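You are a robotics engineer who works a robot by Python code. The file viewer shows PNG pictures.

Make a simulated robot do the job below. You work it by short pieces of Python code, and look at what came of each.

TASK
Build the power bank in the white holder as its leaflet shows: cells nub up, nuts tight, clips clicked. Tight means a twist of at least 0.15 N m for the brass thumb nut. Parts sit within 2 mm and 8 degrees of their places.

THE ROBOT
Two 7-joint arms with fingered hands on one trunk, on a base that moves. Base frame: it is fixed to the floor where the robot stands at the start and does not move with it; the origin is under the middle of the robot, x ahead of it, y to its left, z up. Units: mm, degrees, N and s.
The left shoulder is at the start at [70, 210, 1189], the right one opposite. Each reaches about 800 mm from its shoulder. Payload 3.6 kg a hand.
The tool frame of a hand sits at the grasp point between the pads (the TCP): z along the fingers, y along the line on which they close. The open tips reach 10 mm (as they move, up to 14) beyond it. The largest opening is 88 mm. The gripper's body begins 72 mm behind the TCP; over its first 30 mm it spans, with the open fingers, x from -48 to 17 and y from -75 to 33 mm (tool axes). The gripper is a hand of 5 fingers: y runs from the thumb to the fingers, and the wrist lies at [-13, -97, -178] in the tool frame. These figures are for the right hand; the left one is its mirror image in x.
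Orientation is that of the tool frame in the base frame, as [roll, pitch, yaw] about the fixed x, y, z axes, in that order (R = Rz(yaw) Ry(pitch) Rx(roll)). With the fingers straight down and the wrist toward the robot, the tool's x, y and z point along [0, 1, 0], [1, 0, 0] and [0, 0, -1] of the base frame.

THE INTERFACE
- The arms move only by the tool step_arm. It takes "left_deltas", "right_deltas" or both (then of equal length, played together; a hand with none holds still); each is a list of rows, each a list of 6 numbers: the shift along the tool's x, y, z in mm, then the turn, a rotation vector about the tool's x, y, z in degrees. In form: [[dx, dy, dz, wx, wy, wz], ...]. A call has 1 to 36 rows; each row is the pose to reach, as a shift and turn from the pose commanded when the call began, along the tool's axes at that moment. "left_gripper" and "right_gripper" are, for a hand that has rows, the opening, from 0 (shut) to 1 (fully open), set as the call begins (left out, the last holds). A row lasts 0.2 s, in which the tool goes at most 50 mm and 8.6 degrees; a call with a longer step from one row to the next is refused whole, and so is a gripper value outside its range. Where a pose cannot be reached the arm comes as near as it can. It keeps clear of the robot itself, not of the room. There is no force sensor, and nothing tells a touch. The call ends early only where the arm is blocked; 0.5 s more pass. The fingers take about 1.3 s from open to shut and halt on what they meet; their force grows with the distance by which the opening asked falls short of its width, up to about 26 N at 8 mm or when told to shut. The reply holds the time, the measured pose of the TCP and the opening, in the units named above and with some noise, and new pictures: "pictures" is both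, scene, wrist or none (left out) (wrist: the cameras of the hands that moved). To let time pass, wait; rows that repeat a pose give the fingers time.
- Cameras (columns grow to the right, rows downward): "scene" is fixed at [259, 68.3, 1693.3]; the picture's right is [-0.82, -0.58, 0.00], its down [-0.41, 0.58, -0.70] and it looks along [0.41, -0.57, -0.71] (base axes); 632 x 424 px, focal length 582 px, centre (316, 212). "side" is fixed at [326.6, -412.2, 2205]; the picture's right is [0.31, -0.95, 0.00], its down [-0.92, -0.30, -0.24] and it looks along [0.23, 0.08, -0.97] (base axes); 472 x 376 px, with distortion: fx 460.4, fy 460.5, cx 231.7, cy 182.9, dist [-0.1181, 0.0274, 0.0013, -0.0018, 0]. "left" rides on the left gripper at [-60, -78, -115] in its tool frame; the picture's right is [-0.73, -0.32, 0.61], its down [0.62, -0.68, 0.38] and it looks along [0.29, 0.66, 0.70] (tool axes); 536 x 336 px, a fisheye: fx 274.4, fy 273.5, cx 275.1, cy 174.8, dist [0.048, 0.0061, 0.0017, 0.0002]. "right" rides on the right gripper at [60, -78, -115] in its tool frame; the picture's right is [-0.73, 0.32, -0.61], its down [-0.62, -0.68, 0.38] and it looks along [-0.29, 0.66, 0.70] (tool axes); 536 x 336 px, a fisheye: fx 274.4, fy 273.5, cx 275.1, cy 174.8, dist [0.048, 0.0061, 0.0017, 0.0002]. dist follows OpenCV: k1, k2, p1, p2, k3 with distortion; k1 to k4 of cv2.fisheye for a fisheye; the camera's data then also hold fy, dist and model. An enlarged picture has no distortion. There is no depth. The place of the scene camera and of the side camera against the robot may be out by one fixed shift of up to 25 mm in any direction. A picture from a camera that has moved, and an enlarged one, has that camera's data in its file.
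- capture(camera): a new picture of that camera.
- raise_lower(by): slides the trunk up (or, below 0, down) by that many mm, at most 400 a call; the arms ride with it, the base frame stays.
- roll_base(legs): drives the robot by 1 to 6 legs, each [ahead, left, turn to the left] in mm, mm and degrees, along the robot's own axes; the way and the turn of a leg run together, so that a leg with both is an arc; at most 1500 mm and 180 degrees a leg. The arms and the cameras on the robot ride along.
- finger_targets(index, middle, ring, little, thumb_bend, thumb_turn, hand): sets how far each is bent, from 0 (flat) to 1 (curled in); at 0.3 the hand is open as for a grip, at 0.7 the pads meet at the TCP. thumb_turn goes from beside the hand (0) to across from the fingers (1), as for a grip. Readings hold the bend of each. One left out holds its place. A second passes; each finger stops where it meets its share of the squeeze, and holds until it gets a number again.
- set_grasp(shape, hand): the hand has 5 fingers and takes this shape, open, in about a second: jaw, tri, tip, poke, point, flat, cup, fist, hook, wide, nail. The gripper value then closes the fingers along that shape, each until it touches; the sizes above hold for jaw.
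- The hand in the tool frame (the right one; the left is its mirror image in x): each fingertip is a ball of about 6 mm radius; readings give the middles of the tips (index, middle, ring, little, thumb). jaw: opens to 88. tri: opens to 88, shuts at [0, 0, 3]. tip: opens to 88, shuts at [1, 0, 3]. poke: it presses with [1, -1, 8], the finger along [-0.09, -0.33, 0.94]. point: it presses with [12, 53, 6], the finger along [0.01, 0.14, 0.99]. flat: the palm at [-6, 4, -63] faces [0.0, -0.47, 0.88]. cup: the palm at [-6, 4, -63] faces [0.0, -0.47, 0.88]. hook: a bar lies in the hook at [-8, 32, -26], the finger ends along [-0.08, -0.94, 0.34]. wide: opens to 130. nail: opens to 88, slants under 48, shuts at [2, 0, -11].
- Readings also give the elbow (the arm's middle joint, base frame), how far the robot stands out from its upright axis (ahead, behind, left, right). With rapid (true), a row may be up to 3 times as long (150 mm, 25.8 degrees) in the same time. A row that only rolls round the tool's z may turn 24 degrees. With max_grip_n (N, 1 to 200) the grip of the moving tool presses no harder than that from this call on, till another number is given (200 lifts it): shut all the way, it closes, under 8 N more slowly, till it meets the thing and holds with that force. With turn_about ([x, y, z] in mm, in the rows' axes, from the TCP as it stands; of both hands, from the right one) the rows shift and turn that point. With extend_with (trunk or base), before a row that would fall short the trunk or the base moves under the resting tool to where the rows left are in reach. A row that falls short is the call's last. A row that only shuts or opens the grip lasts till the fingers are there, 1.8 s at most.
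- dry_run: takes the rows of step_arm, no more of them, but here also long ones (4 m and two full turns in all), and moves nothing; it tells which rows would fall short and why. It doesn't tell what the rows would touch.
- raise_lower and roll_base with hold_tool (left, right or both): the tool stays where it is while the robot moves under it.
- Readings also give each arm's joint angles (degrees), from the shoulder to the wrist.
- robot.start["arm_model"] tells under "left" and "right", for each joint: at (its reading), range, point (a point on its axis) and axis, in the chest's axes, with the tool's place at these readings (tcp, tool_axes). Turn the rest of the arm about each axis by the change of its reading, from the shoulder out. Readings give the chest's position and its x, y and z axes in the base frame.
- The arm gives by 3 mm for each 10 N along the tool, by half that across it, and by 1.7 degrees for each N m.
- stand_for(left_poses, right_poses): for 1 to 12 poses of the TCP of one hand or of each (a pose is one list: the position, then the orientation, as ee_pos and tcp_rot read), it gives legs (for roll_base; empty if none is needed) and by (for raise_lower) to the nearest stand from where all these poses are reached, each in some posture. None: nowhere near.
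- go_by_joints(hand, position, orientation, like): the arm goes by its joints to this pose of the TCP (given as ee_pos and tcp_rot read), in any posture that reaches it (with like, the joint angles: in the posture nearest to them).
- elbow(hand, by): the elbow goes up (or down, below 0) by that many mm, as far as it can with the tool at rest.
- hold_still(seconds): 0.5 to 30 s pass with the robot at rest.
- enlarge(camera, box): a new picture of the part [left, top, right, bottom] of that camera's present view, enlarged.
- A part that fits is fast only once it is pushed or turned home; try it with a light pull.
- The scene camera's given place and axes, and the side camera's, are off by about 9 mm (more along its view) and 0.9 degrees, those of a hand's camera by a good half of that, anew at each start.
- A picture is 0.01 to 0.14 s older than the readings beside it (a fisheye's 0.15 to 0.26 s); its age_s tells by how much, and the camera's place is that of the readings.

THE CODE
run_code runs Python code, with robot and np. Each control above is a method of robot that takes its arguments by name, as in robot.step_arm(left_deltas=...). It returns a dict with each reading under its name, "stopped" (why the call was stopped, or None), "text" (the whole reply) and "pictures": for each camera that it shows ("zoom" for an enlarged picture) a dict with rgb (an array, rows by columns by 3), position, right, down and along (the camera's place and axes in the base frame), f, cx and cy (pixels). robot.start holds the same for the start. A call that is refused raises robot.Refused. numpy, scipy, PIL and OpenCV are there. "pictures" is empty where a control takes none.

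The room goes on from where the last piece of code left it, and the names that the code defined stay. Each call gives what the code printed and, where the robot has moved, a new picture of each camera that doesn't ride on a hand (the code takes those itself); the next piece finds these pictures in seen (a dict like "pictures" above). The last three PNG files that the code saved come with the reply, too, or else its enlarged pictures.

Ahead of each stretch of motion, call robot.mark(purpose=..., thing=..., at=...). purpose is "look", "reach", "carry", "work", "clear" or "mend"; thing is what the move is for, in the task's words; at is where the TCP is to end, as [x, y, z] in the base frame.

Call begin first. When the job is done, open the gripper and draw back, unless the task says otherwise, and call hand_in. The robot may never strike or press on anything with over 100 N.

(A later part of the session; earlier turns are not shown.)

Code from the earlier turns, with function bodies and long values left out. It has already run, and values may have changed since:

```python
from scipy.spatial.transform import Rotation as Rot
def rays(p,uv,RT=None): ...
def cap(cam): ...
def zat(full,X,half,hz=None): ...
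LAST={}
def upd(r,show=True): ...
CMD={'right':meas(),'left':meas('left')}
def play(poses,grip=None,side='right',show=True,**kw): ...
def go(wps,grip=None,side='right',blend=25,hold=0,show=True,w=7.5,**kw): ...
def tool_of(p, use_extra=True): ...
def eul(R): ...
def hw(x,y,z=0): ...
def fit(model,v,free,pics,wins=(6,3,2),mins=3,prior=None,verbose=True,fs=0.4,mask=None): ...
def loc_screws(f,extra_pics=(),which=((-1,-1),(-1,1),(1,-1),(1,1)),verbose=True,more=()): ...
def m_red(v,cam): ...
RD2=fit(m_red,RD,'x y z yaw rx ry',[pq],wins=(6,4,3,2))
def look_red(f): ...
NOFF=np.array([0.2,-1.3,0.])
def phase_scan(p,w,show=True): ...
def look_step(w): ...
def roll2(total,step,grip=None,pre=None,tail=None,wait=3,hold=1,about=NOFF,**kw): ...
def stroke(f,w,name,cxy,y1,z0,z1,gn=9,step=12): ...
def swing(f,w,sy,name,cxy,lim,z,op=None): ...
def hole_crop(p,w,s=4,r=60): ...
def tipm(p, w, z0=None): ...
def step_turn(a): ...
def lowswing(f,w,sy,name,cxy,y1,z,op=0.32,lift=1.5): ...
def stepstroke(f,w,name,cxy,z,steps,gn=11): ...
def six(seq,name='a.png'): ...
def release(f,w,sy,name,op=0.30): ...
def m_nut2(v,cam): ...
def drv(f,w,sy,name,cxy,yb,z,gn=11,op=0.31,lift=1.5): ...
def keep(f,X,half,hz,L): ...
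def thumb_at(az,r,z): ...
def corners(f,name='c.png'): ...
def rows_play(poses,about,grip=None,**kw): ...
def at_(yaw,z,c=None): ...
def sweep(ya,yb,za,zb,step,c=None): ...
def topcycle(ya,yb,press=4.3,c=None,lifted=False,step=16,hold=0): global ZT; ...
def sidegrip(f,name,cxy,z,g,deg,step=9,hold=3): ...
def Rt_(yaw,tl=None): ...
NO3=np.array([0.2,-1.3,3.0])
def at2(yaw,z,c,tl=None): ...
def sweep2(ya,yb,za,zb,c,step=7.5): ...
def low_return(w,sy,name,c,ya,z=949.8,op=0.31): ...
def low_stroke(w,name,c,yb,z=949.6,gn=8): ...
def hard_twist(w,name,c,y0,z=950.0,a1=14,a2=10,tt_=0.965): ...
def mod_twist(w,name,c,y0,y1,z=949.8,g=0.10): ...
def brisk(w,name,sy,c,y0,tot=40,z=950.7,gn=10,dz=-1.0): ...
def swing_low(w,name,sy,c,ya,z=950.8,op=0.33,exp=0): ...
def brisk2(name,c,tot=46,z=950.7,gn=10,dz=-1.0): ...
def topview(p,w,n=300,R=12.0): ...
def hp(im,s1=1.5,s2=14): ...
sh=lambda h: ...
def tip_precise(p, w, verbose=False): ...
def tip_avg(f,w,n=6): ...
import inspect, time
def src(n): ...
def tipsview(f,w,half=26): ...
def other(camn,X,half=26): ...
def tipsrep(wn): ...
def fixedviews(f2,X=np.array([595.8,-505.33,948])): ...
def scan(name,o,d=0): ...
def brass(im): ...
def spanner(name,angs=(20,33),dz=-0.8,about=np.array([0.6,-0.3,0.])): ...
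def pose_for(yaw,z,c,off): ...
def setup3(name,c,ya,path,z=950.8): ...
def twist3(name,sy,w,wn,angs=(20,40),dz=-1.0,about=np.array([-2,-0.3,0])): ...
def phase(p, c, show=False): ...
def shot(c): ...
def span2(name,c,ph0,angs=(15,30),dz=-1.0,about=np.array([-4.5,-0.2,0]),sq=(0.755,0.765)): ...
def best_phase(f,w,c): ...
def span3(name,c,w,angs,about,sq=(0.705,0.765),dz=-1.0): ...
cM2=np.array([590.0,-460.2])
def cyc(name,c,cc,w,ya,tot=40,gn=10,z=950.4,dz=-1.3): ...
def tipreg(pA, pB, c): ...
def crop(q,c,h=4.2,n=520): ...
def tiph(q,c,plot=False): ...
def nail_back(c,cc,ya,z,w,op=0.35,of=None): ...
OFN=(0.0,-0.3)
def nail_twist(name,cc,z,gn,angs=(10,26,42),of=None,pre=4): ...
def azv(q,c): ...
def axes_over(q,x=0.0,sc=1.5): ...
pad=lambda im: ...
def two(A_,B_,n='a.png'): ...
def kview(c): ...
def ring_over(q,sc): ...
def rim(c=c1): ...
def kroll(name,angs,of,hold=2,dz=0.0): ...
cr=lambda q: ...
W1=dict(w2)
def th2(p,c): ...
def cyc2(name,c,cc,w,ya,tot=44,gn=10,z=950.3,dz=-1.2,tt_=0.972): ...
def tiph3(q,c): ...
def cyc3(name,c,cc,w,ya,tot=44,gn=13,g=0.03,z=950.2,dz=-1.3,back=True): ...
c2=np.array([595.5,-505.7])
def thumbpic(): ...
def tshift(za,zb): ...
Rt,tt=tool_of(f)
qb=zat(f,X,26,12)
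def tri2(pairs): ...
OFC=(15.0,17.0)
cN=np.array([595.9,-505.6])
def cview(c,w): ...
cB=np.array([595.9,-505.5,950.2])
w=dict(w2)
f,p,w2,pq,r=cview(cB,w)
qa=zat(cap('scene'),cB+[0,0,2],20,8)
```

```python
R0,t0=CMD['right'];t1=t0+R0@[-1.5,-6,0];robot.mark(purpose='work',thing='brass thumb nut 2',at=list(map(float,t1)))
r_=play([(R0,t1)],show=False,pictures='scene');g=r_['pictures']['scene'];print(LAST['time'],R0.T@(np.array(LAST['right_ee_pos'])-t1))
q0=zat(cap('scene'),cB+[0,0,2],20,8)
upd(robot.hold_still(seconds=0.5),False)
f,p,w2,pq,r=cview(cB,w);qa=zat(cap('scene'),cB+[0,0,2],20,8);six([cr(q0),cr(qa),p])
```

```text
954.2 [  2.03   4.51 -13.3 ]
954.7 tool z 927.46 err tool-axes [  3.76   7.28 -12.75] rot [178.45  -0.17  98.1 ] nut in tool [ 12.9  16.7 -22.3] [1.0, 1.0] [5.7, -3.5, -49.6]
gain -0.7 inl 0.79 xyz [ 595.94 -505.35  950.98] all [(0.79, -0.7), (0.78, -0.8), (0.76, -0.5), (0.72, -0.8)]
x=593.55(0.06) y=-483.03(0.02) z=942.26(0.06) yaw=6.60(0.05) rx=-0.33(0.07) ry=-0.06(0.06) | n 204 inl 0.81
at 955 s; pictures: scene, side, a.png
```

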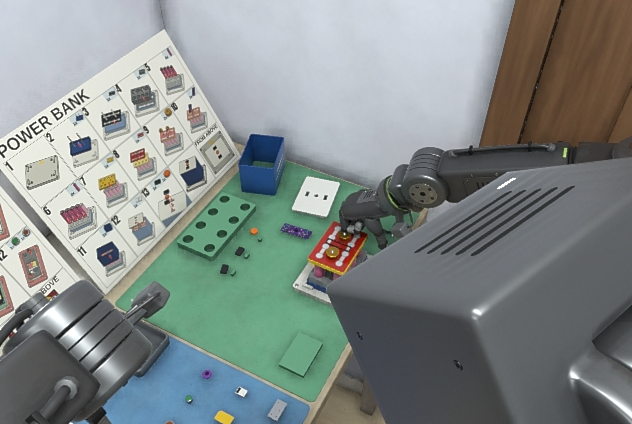

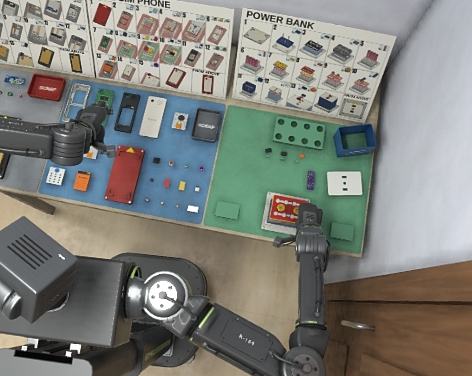

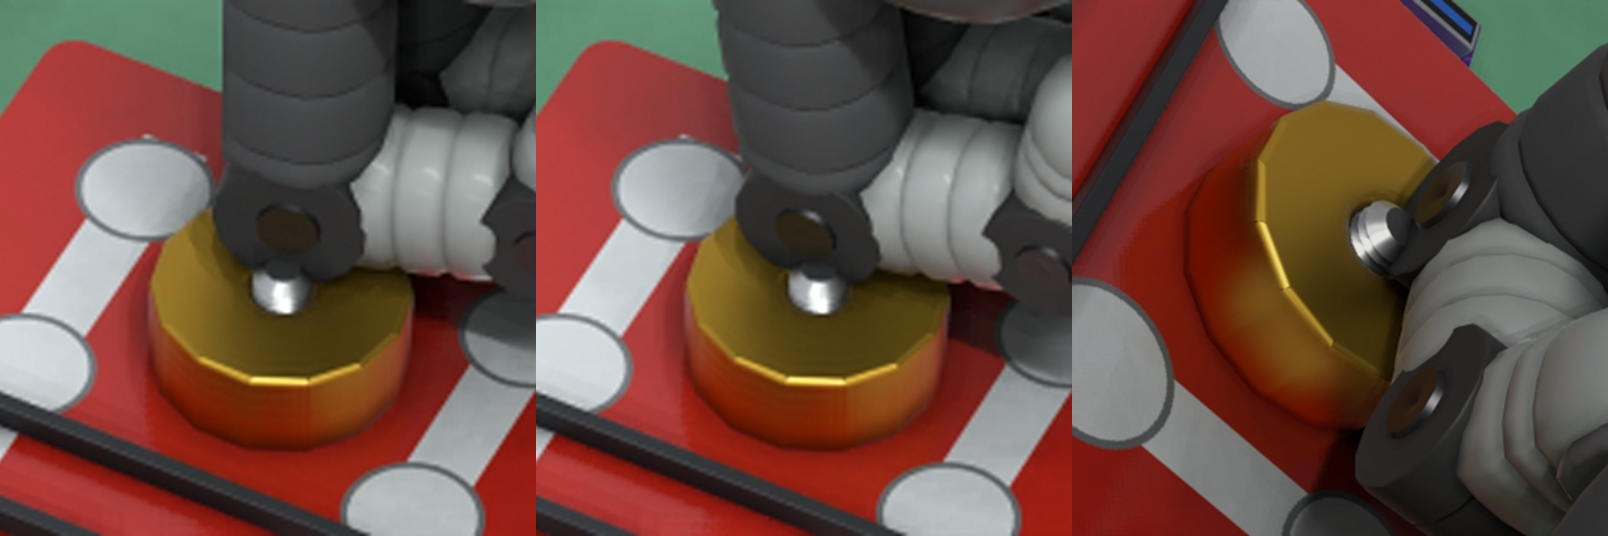

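```python
import time
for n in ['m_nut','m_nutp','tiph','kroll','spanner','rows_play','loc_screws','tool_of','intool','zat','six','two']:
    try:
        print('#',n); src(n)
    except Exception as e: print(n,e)
print(w,W1,OFN,NOFF,NO3)
f=cap('right');loc_screws(f,verbose=False);R,t=tool_of(f);print((CMD['right'][0].T@(t-CMD['right'][1])).round(2), (R.T@(cB-t)).round(2))
p=zat(f,cB,30,5)
from PIL import Image
Image.fromarray(p['rgb']).save('a.png');Image.fromarray(f['rgb']).resize((1072,672)).save('b.png')
```

```text
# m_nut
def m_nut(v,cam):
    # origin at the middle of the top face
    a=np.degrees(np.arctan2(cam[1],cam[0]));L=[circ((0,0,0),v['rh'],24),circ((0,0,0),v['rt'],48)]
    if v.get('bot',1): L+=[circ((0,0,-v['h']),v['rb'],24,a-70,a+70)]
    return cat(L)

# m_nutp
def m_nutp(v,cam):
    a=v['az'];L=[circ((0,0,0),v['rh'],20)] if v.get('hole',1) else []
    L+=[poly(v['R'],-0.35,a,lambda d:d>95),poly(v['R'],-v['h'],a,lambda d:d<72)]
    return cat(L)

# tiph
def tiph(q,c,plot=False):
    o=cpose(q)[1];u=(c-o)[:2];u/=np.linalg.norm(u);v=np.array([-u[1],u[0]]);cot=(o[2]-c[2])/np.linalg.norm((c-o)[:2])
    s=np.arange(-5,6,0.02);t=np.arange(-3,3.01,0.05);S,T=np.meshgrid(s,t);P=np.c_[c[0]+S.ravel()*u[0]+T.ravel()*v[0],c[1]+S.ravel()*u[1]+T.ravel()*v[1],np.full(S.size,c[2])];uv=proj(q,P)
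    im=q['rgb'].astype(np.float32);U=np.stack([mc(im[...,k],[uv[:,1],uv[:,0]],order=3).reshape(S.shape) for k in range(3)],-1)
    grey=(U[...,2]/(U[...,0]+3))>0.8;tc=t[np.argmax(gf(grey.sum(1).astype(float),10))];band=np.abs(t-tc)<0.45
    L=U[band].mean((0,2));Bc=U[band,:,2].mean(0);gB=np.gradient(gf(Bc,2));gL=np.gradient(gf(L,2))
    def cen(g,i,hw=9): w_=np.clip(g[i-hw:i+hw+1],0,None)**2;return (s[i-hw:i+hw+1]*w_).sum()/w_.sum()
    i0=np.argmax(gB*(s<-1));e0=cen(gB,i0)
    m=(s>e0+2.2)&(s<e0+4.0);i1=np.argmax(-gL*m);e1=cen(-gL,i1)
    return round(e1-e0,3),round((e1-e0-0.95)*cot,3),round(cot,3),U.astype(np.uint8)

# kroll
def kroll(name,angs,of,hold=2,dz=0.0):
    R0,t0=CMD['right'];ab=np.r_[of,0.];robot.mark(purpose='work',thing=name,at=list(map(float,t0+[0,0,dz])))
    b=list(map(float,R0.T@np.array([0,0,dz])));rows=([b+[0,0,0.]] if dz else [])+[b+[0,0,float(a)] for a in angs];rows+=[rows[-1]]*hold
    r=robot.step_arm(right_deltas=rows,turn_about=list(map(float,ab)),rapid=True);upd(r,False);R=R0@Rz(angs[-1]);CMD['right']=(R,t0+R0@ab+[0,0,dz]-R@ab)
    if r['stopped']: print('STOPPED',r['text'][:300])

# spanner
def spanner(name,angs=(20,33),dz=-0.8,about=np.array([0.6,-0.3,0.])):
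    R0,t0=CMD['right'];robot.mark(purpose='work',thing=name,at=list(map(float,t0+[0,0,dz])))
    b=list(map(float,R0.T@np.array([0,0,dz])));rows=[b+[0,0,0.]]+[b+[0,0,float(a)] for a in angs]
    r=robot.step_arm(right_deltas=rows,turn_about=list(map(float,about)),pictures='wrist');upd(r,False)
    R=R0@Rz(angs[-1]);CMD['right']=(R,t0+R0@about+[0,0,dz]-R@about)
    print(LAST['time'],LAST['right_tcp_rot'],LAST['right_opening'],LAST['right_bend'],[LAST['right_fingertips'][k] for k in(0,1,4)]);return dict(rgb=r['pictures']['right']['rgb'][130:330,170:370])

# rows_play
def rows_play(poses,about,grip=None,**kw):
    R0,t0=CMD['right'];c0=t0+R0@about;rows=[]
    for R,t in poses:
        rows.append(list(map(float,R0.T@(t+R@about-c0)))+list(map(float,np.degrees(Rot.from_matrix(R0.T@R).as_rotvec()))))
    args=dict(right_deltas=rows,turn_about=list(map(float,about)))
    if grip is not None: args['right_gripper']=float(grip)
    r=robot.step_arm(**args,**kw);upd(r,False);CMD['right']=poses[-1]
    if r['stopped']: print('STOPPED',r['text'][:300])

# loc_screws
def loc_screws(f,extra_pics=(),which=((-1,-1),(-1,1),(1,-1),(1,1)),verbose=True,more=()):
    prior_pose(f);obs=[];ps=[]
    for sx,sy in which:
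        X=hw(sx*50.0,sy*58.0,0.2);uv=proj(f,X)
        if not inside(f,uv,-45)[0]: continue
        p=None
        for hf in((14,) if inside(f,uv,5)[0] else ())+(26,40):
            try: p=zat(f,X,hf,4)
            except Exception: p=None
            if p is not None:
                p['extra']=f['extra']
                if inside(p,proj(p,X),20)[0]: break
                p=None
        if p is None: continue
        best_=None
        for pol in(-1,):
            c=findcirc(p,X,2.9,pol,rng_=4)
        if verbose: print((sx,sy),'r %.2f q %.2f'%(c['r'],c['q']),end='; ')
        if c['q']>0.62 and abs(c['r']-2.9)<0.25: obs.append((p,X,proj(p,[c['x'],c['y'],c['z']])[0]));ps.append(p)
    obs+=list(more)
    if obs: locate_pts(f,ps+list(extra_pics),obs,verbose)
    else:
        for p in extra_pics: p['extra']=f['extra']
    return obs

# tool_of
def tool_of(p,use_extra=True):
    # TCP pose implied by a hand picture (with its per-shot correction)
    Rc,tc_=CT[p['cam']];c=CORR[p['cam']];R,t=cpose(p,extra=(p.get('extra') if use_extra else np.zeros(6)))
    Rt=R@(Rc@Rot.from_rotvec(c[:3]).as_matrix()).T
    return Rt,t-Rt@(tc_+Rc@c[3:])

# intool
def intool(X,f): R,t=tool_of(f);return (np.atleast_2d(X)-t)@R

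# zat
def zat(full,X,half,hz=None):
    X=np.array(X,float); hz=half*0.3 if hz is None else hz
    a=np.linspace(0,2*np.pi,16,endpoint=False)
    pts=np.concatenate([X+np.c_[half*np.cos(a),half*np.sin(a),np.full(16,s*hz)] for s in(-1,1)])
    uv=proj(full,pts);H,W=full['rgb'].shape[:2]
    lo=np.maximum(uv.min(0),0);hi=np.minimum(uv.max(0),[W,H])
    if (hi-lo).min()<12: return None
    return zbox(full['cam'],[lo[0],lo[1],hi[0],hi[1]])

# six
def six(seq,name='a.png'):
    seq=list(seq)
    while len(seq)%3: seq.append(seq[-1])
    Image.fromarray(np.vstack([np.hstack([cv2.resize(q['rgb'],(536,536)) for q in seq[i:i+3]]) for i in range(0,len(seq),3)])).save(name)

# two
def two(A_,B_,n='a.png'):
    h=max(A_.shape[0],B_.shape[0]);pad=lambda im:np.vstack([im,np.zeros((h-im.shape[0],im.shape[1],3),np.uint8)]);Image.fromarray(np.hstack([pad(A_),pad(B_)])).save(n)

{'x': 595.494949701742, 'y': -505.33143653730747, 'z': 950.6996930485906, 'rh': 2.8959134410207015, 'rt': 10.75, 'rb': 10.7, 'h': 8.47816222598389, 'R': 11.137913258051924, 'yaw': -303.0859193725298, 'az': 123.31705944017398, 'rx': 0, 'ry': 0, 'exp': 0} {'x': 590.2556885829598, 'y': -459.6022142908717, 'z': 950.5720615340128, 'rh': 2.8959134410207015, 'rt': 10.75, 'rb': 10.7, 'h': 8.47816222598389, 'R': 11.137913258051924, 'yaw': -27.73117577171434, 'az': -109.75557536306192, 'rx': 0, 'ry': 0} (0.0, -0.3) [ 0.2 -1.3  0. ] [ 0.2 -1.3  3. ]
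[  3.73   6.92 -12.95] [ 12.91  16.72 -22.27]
at 955 s; pictures: a.png, b.png
```

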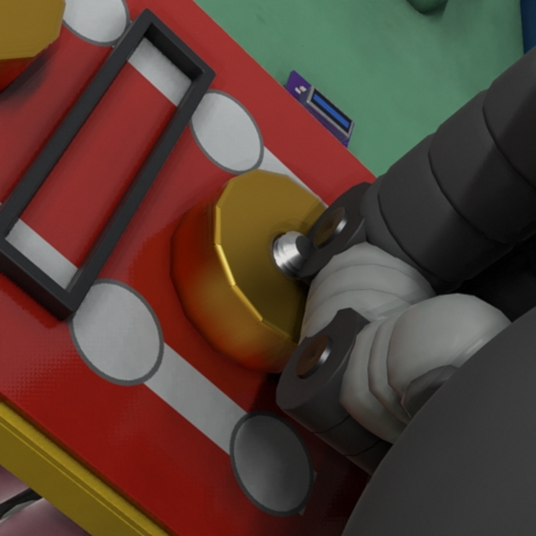

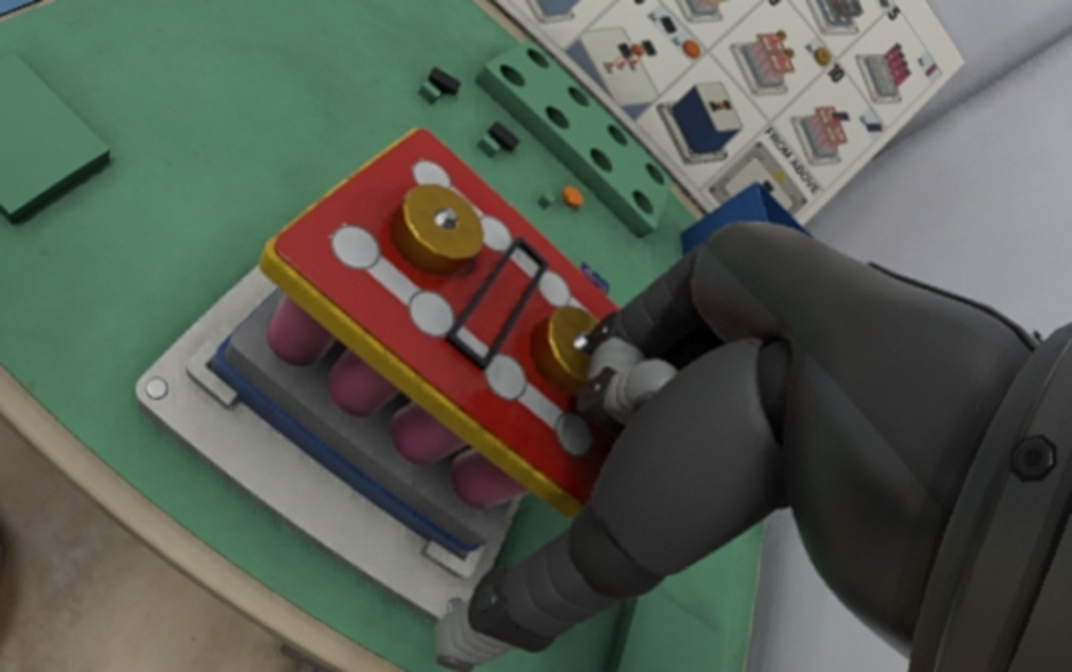

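```python
def kstate(c,tag=''):
    time.sleep(0.3);f=cap('right');loc_screws(f,verbose=False);R,t=tool_of(f);R0,t0=CMD['right']
    K=np.array([6,17,-23.]);e=R0.T@(t+R@K-t0-R0@K)
    print(tag,'knuckle err(tool)',e.round(2),'knuckle-nut (tool axes)',(R0.T@(t+R@K-c)).round(2),'rot',np.degrees(Rot.from_matrix(R0.T@R).as_rotvec()).round(2),LAST['time'])
    return f
f=kstate(cB,'now')
R,t=pose_for(8,930.5,cN,(15.6,12.5))
robot.mark(purpose='work',thing='brass thumb nut 2',at=list(map(float,t)))
R0,t0=CMD['right']
play([(R0,t0+[2,0,7]),(R0,t0+[4,0,14]),(R,t+[0,0,1]),(R,t),(R,t),(R,t)],show=False)
f=kstate(cB,'hover');print(LAST['right_joint angles'])
p=zat(f,cB,25,5);six([p])
```

```text
now knuckle err(tool) [  3.69   6.28 -13.42] knuckle-nut (tool axes) [-6.91  0.27 -0.72] rot [-1.54  0.17 -0.1 ] 954.7
hover knuckle err(tool) [-0.18  0.94  1.29] knuckle-nut (tool axes) [-9.88  5.43 -2.01] rot [-0.14  0.07  0.06] 956.1
[89.5, 118.5, -112.7, 117.7, 73.1, -32.5, 9.0]
at 956 s; pictures: scene, side, a.png
```

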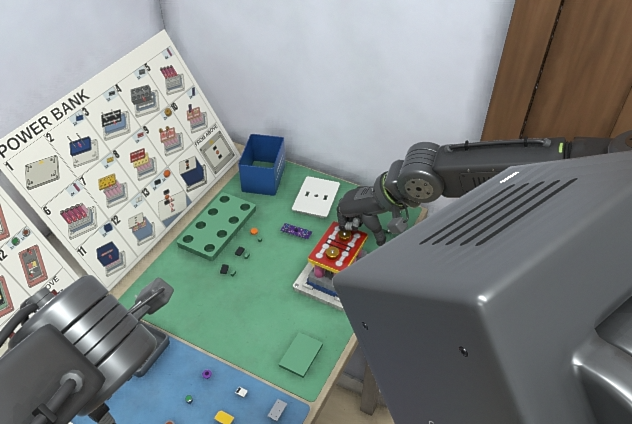

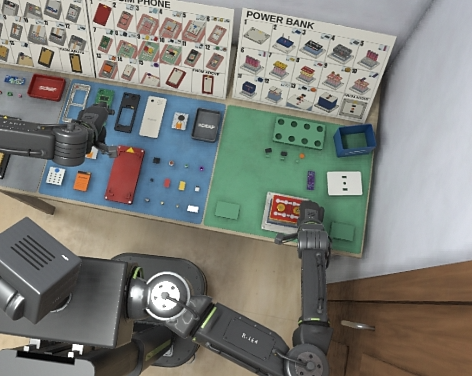

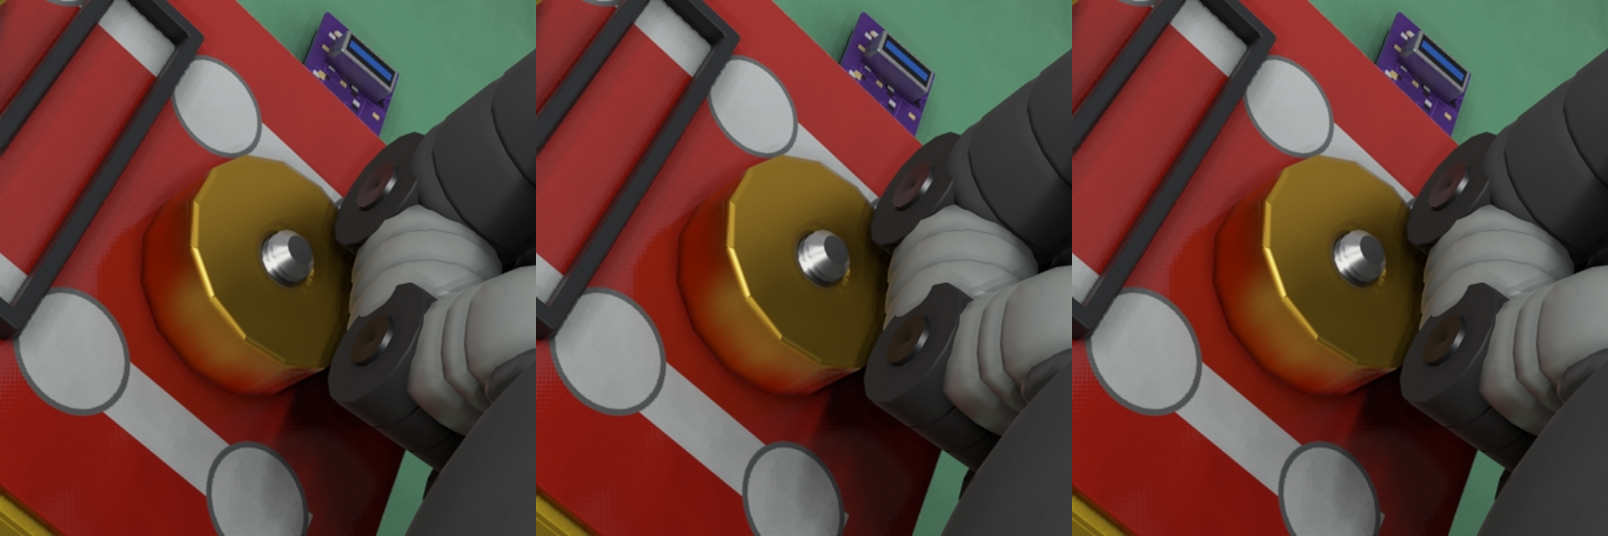

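```python
R0,t0=CMD['right'];T=lambda x,y,z: t0+R0@np.array([x,y,z])
robot.mark(purpose='work',thing='brass thumb nut 2',at=list(map(float,T(0.8,-4.5,15.5))))
play([(R0,T(0.8,-2,1)),(R0,T(0.8,-2,3)),(R0,T(0.5,-3,8)),(R0,T(0,-4,13)),(R0,T(0,-4.5,15.5)),(R0,T(0,-4.5,15.5)),(R0,T(0,-4.5,15.5))],show=False)
f=kstate(cB,'pressed');p,w2=best_phase(f,w,cB);p1=zat(f,cB,25,5);six([p,p1])
```

```text
pressed knuckle err(tool) [  0.83   3.41 -12.22] knuckle-nut (tool axes) [-8.87  3.4  -0.02] rot [-1.77  0.43  0.11] 958.0
gain -0.4 inl 0.77 xyz [ 595.9  -505.01  950.51] all [(0.52, 21.6), (0.53, 21.3), (0.77, -0.4), (0.51, 20.3)]
at 958 s; pictures: scene, side, a.png
```

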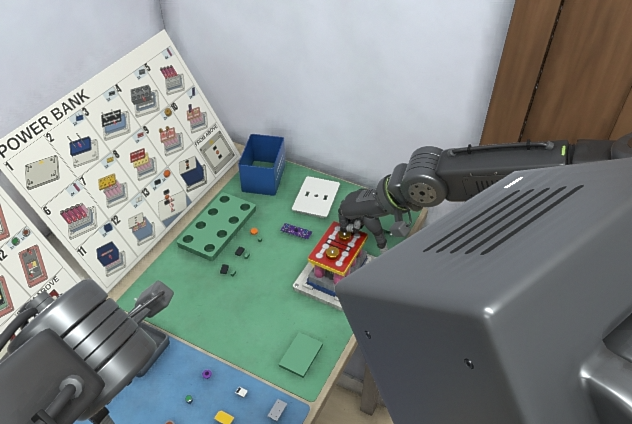

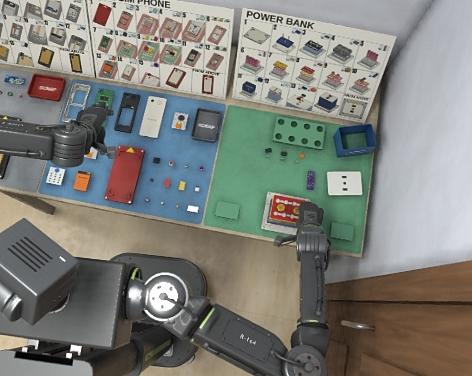

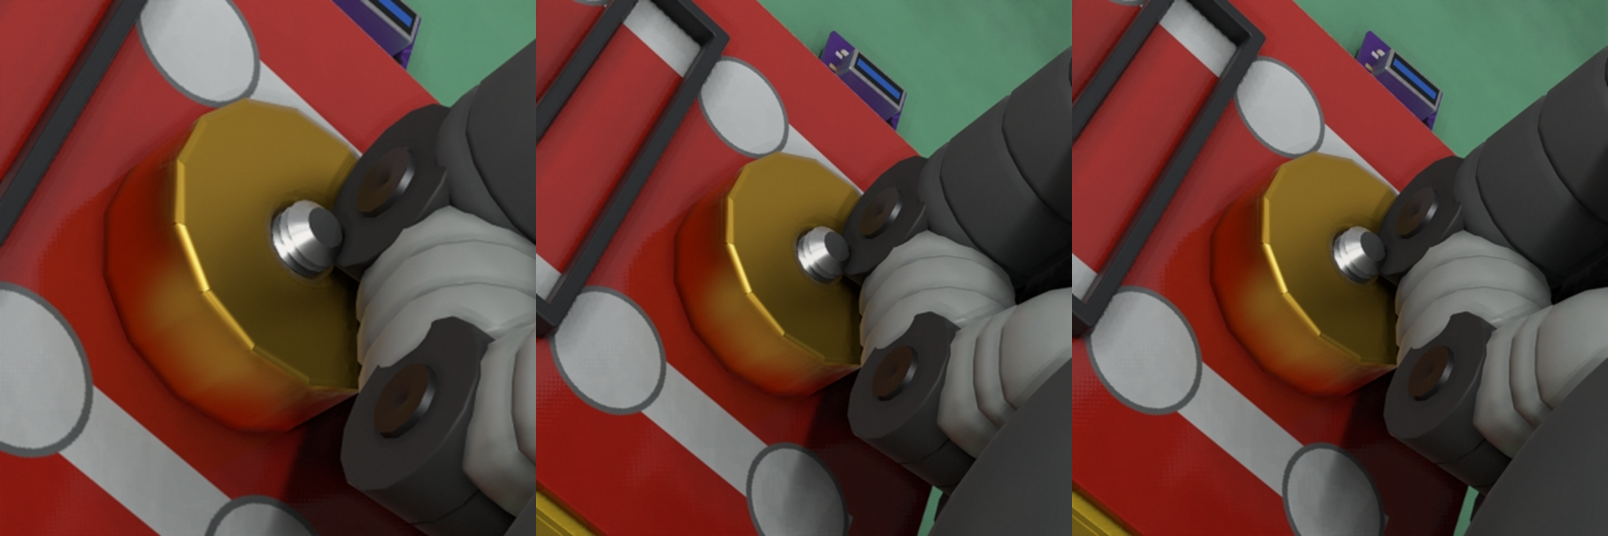

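```python
def kswipe(dy,dx=0,dz=0,c=None,w_=None,name='brass thumb nut 2',n=2):
    R0,t0=CMD['right'];t=t0+R0@np.array([dx,dy,dz]);robot.mark(purpose='work',thing=name,at=list(map(float,t)))
    play([(R0,t0+(t-t0)*(i+1)/n) for i in range(n)]+[(R0,t)]*2,show=False)
    f=kstate(c,'swiped');p,w2=best_phase(f,w_,c);return f,p,w2
f,p,w2=kswipe(-3.5,c=cB,w_=w);six([p])
```

```text
swiped knuckle err(tool) [  2.92   6.37 -12.  ] knuckle-nut (tool axes) [-6.78  2.85  0.2 ] rot [-1.43  0.3  -0.  ] 959.4
gain -0.4 inl 0.83 xyz [ 595.92 -505.24  950.45] all [(0.81, -0.4), (0.83, -0.4), (0.83, -0.4), (0.73, -0.5)]
at 959 s; pictures: scene, side, a.png
```

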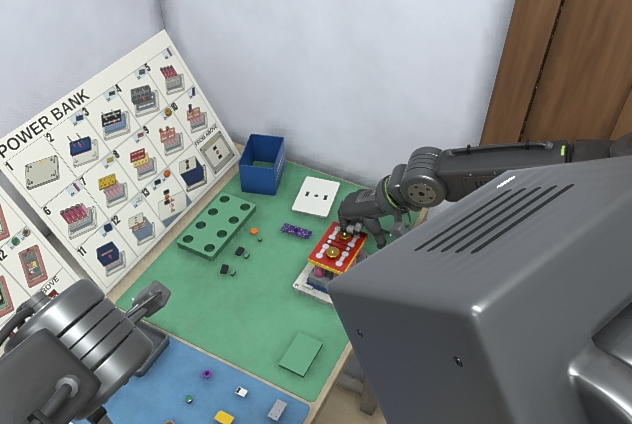

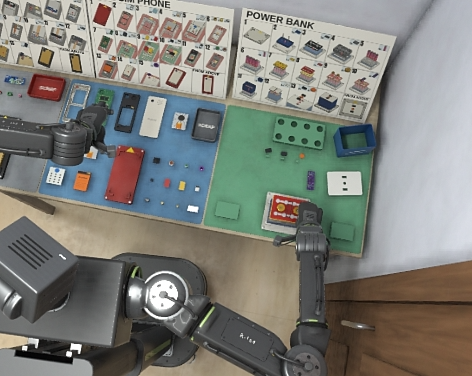

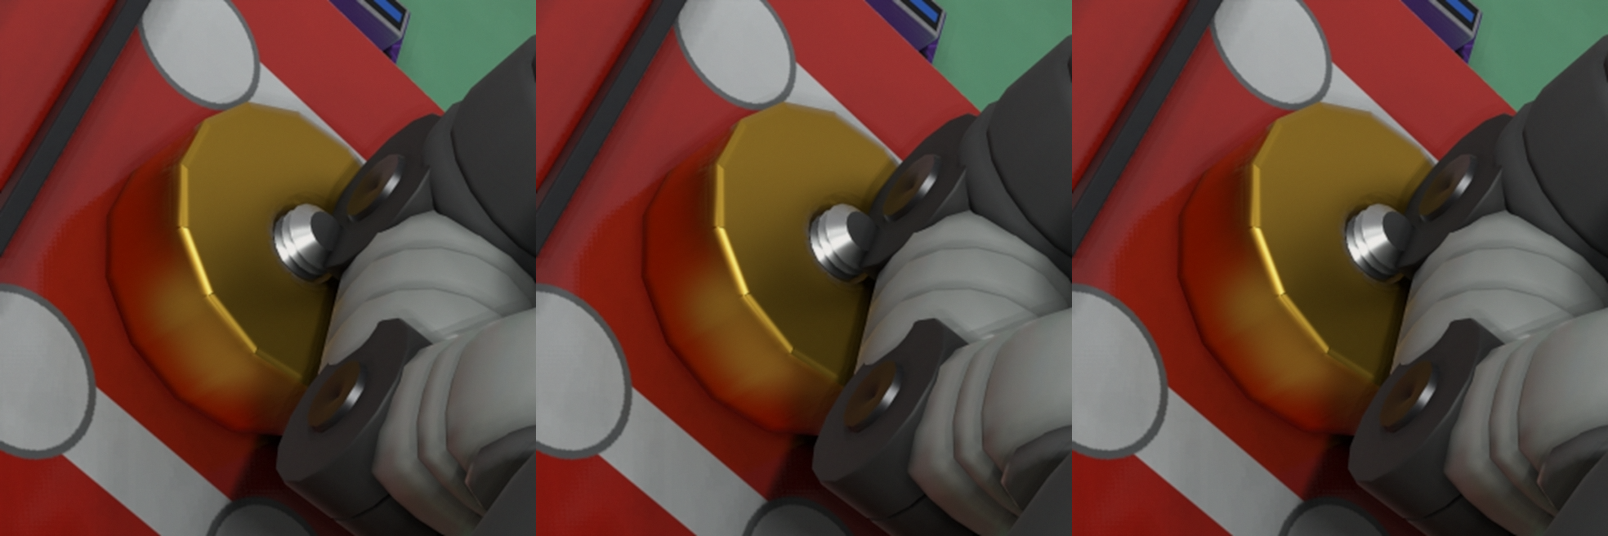

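```python
f,p,w2=kswipe(-3.0,dx=-3.0,c=cB,w_=w);six([p])
```

```text
swiped knuckle err(tool) [  4.99   6.62 -12.18] knuckle-nut (tool axes) [-7.71  0.11  0.02] rot [-1.31  0.14 -0.21] 960.8
gain -0.4 inl 0.78 xyz [ 595.79 -505.62  950.57] all [(0.78, -0.4), (0.78, -0.5), (0.76, -0.5), (0.77, -0.4)]
at 961 s; pictures: scene, side, a.png
```

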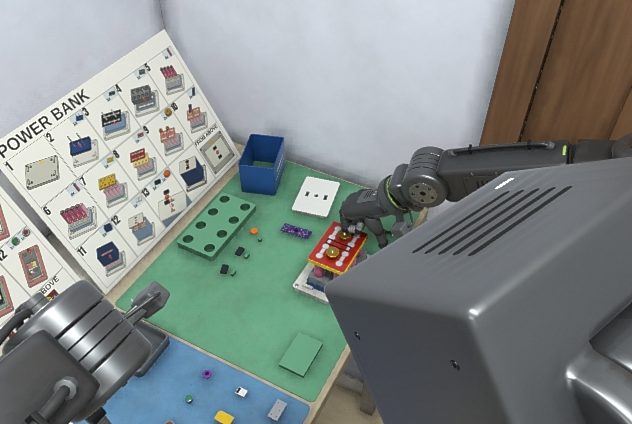

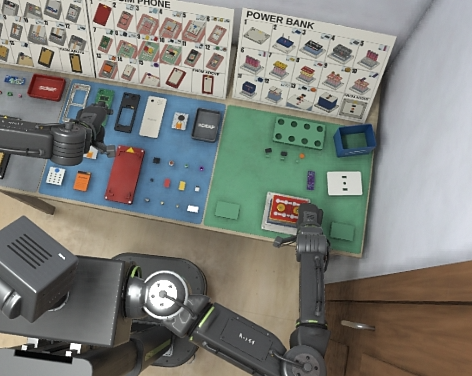

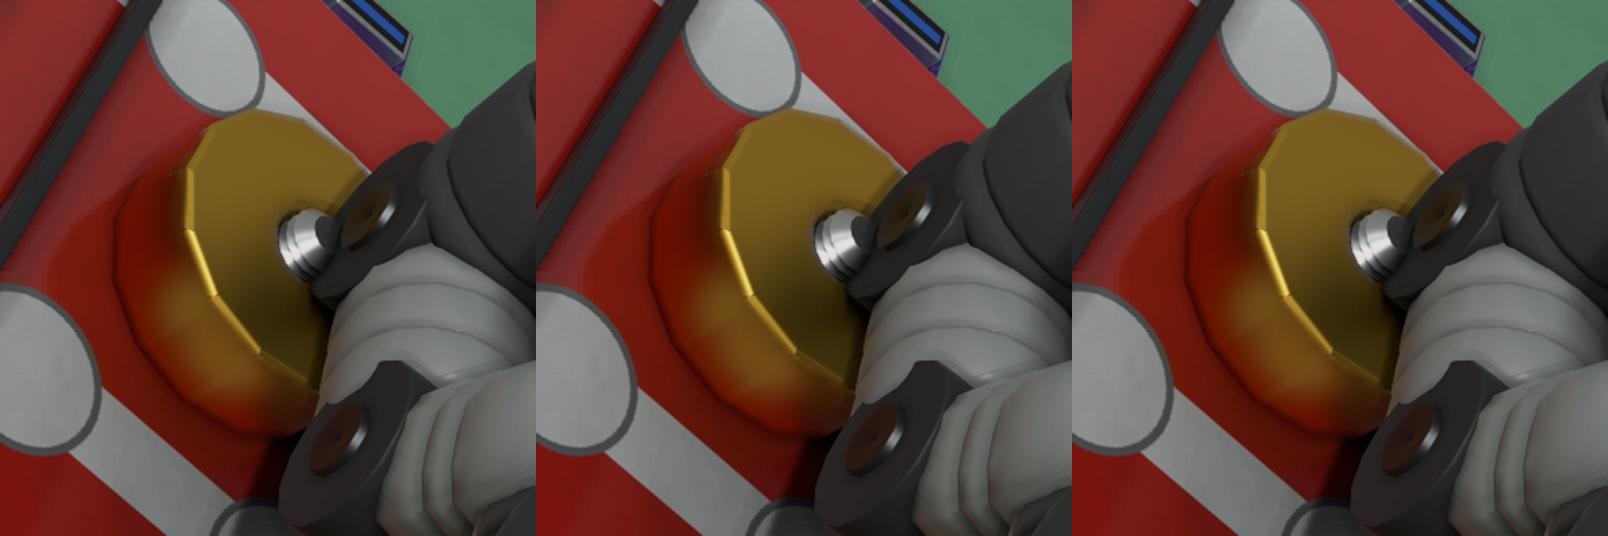

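```python
f,p,w2=kswipe(-1.0,dx=-3.4,dz=4.0,c=cB,w_=w,n=3);six([p]);print(LAST['stopped'])
```

```text
swiped knuckle err(tool) [  5.08   6.46 -16.05] knuckle-nut (tool axes) [-11.02  -1.06   0.15] rot [-1.84  0.03 -0.18] 962.4
gain -0.3 inl 0.72 xyz [ 595.37 -505.34  950.73] all [(0.71, -0.5), (0.71, -0.5), (0.7, -0.4), (0.72, -0.3)]
None
at 962 s; pictures: scene, side, a.png
```

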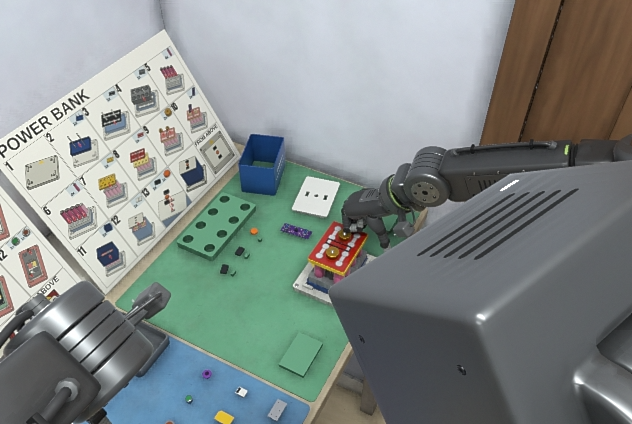

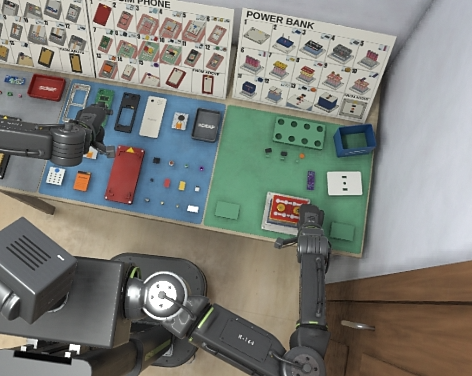

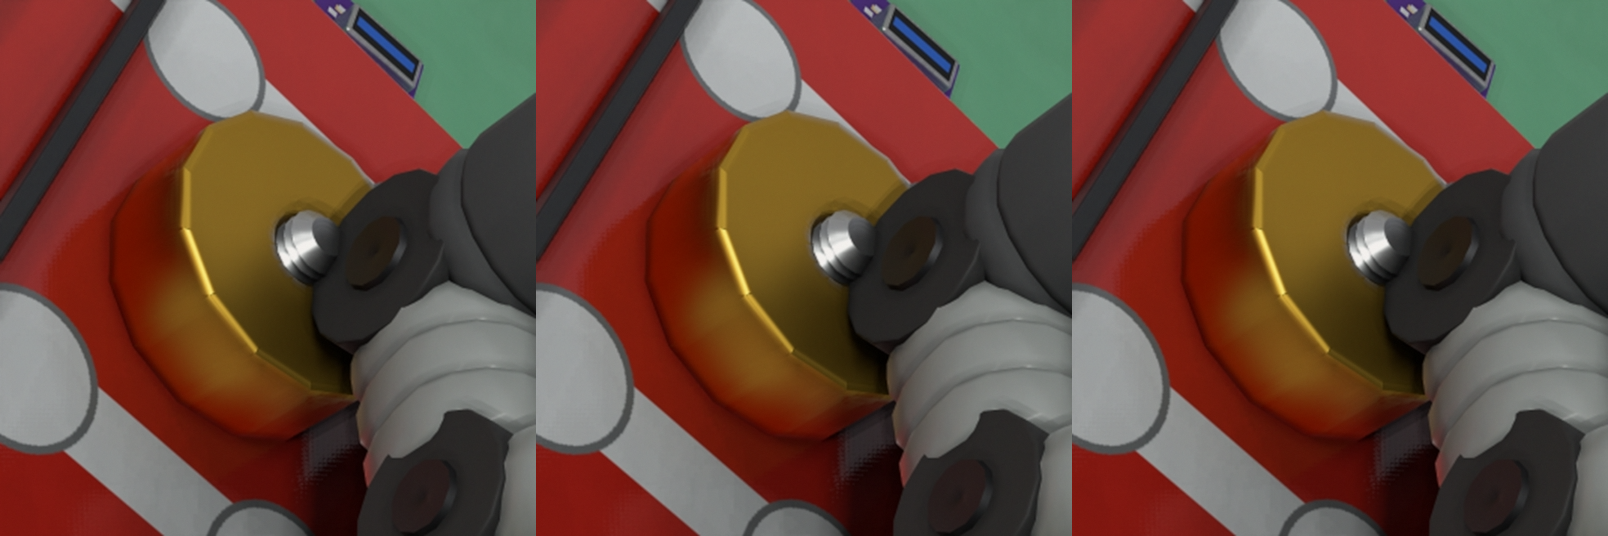

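```python
f,p,w2=kswipe(-4.0,dx=1.6,dz=0.0,c=cB,w_=w,n=2);six([p]);print(LAST['stopped'])
```

```text
swiped knuckle err(tool) [  3.45   8.55 -16.15] knuckle-nut (tool axes) [-11.05  -2.97   0.05] rot [-1.83  0.31  0.12] 963.8
gain -0.4 inl 0.74 xyz [ 596.04 -505.4   950.12] all [(0.69, -0.2), (0.7, -0.7), (0.66, -0.4), (0.74, -0.4)]
None
at 964 s; pictures: scene, side, a.png
```

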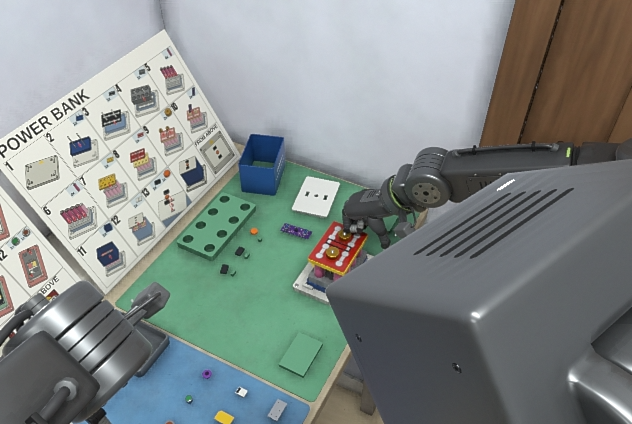

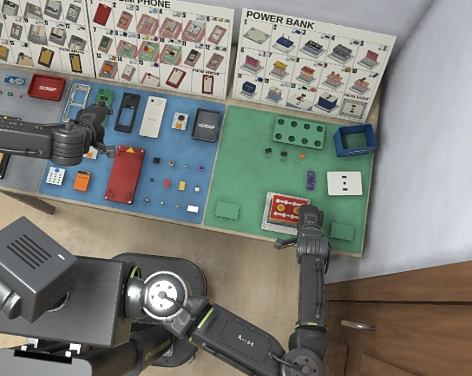

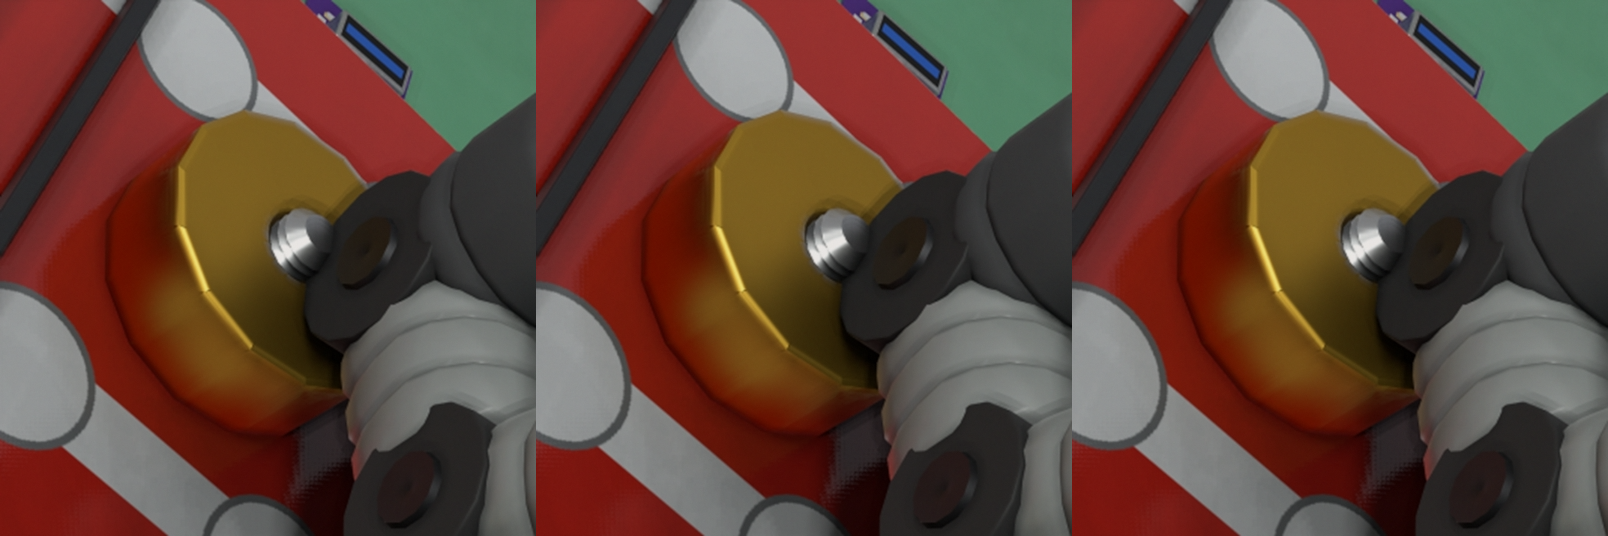

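```python
pE=p;print(LAST['right_bend'],LAST['right_fingertips'][0])
f,p,w2=kswipe(-3.0,dx=0.8,dz=0.0,c=cB,w_=w,n=2);six([pE,p,zat(f,hw(0,0,40),70,40)]);print(LAST['stopped'],LAST['right_bend'],LAST['right_fingertips'][0])
```

```text
[1.0, 1.0, 1.0, 1.0, 0.34, 0.99] [4.7, -2.0, -49.5]
swiped knuckle err(tool) [  5.66   7.3  -17.85] knuckle-nut (tool axes) [-8.04 -7.21 -1.65] rot [-1.69  0.11 -0.18] 965.2
gain -0.8 inl 0.72 xyz [ 594.68 -503.95  952.14] all [(0.71, -0.6), (0.57, -1.2), (0.72, -0.8), (0.69, -0.8)]
None [1.0, 1.0, 1.0, 1.0, 0.34, 0.99] [6.8, -4.4, -47.6]
at 965 s; pictures: scene, side, a.png
```

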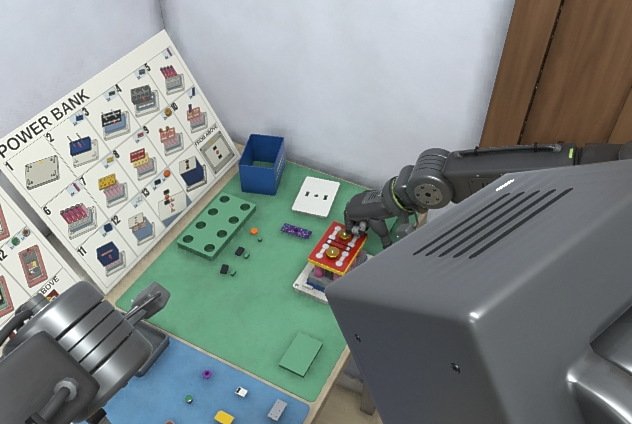

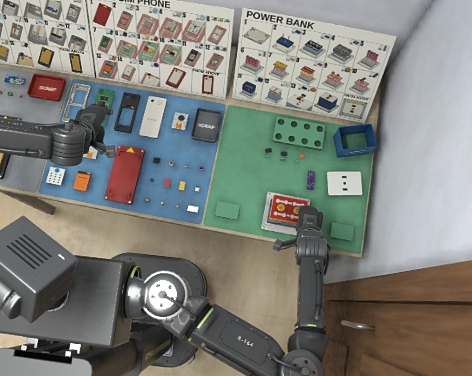

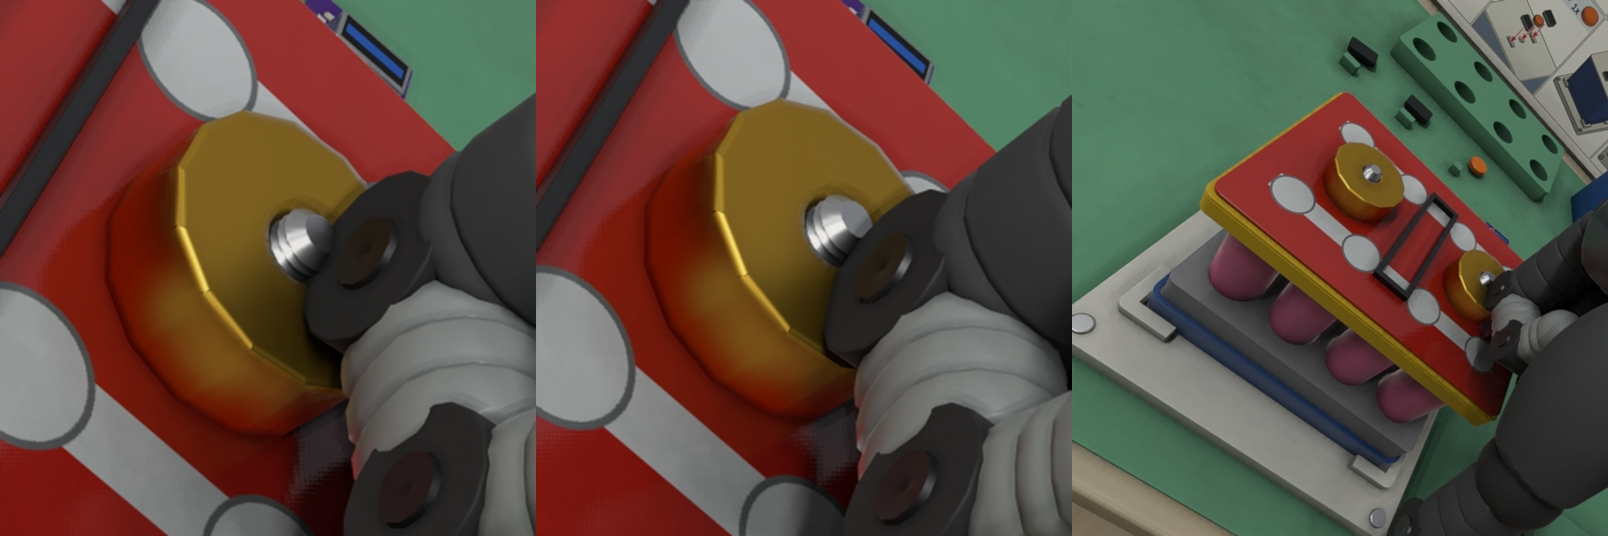

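```python
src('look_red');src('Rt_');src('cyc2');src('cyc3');print(c2,cM2)
R0,t0=CMD['right'];Rn,tn=at2(22,972,c2)
robot.mark(purpose='reach',thing='brass thumb nut 2',at=list(map(float,tn)))
go([(t0+[2,2,10],R0,10),(t0+[4,3,22],R0,12),(t0+[6,6,40],R0,20),(tn,Rn,20)],blend=5,show=False)
upd(robot.set_grasp(shape='tri',hand='right'))
f=cap('right');loc_screws(f);look_red(f)
```

```text
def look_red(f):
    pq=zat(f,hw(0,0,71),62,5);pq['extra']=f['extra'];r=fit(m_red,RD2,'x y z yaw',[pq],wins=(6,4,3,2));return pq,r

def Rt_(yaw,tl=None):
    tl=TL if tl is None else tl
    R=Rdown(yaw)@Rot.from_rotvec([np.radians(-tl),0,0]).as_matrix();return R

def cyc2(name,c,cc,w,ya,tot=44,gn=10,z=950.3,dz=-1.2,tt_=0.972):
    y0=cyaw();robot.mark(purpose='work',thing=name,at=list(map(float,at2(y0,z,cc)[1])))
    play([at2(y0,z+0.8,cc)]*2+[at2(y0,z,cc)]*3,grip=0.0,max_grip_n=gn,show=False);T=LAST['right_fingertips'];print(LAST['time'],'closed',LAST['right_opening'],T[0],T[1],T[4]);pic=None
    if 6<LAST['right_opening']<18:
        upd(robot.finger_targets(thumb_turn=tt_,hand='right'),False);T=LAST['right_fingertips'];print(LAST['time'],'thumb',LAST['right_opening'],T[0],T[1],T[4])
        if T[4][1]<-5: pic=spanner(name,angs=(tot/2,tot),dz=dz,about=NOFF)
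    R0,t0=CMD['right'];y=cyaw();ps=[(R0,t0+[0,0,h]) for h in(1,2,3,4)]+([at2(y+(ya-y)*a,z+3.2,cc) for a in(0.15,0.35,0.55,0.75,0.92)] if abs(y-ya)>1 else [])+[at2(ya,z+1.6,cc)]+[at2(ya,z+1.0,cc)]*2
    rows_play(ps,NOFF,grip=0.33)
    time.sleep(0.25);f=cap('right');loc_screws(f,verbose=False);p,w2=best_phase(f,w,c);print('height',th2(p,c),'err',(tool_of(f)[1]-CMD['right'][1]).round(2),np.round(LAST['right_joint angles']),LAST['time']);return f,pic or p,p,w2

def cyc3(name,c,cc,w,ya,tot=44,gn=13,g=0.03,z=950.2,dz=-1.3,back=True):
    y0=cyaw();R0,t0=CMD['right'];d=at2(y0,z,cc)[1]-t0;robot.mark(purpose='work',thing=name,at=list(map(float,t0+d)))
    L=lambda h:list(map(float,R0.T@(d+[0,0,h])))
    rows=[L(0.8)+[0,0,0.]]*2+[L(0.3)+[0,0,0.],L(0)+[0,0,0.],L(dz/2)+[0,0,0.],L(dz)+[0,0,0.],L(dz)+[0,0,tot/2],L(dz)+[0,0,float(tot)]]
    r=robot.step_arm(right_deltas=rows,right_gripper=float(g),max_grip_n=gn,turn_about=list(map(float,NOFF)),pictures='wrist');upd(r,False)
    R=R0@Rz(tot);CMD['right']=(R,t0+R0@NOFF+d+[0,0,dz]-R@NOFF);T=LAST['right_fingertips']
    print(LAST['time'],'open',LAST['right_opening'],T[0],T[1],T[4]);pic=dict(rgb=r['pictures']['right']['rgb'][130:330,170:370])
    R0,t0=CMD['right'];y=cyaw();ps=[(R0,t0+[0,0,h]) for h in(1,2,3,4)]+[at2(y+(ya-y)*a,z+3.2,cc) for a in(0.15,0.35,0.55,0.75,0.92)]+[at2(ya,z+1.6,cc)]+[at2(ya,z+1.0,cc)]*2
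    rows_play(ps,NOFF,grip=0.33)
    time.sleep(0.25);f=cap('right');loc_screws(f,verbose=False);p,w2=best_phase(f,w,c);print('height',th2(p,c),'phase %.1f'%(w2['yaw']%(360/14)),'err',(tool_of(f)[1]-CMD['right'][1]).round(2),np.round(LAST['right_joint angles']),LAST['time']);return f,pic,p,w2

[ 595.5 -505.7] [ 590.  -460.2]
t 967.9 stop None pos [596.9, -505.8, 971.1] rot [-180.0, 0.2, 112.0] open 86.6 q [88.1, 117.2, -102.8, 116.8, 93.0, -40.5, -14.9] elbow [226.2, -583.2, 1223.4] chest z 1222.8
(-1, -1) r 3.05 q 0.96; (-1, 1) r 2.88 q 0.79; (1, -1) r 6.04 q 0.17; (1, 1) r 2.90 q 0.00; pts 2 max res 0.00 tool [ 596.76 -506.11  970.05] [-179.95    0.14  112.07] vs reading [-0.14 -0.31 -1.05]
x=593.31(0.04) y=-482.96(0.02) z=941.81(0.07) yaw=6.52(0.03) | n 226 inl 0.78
at 968 s; pictures: scene, side, 3784_zoom.png, 3785_zoom.png, 3786_zoom.png
```

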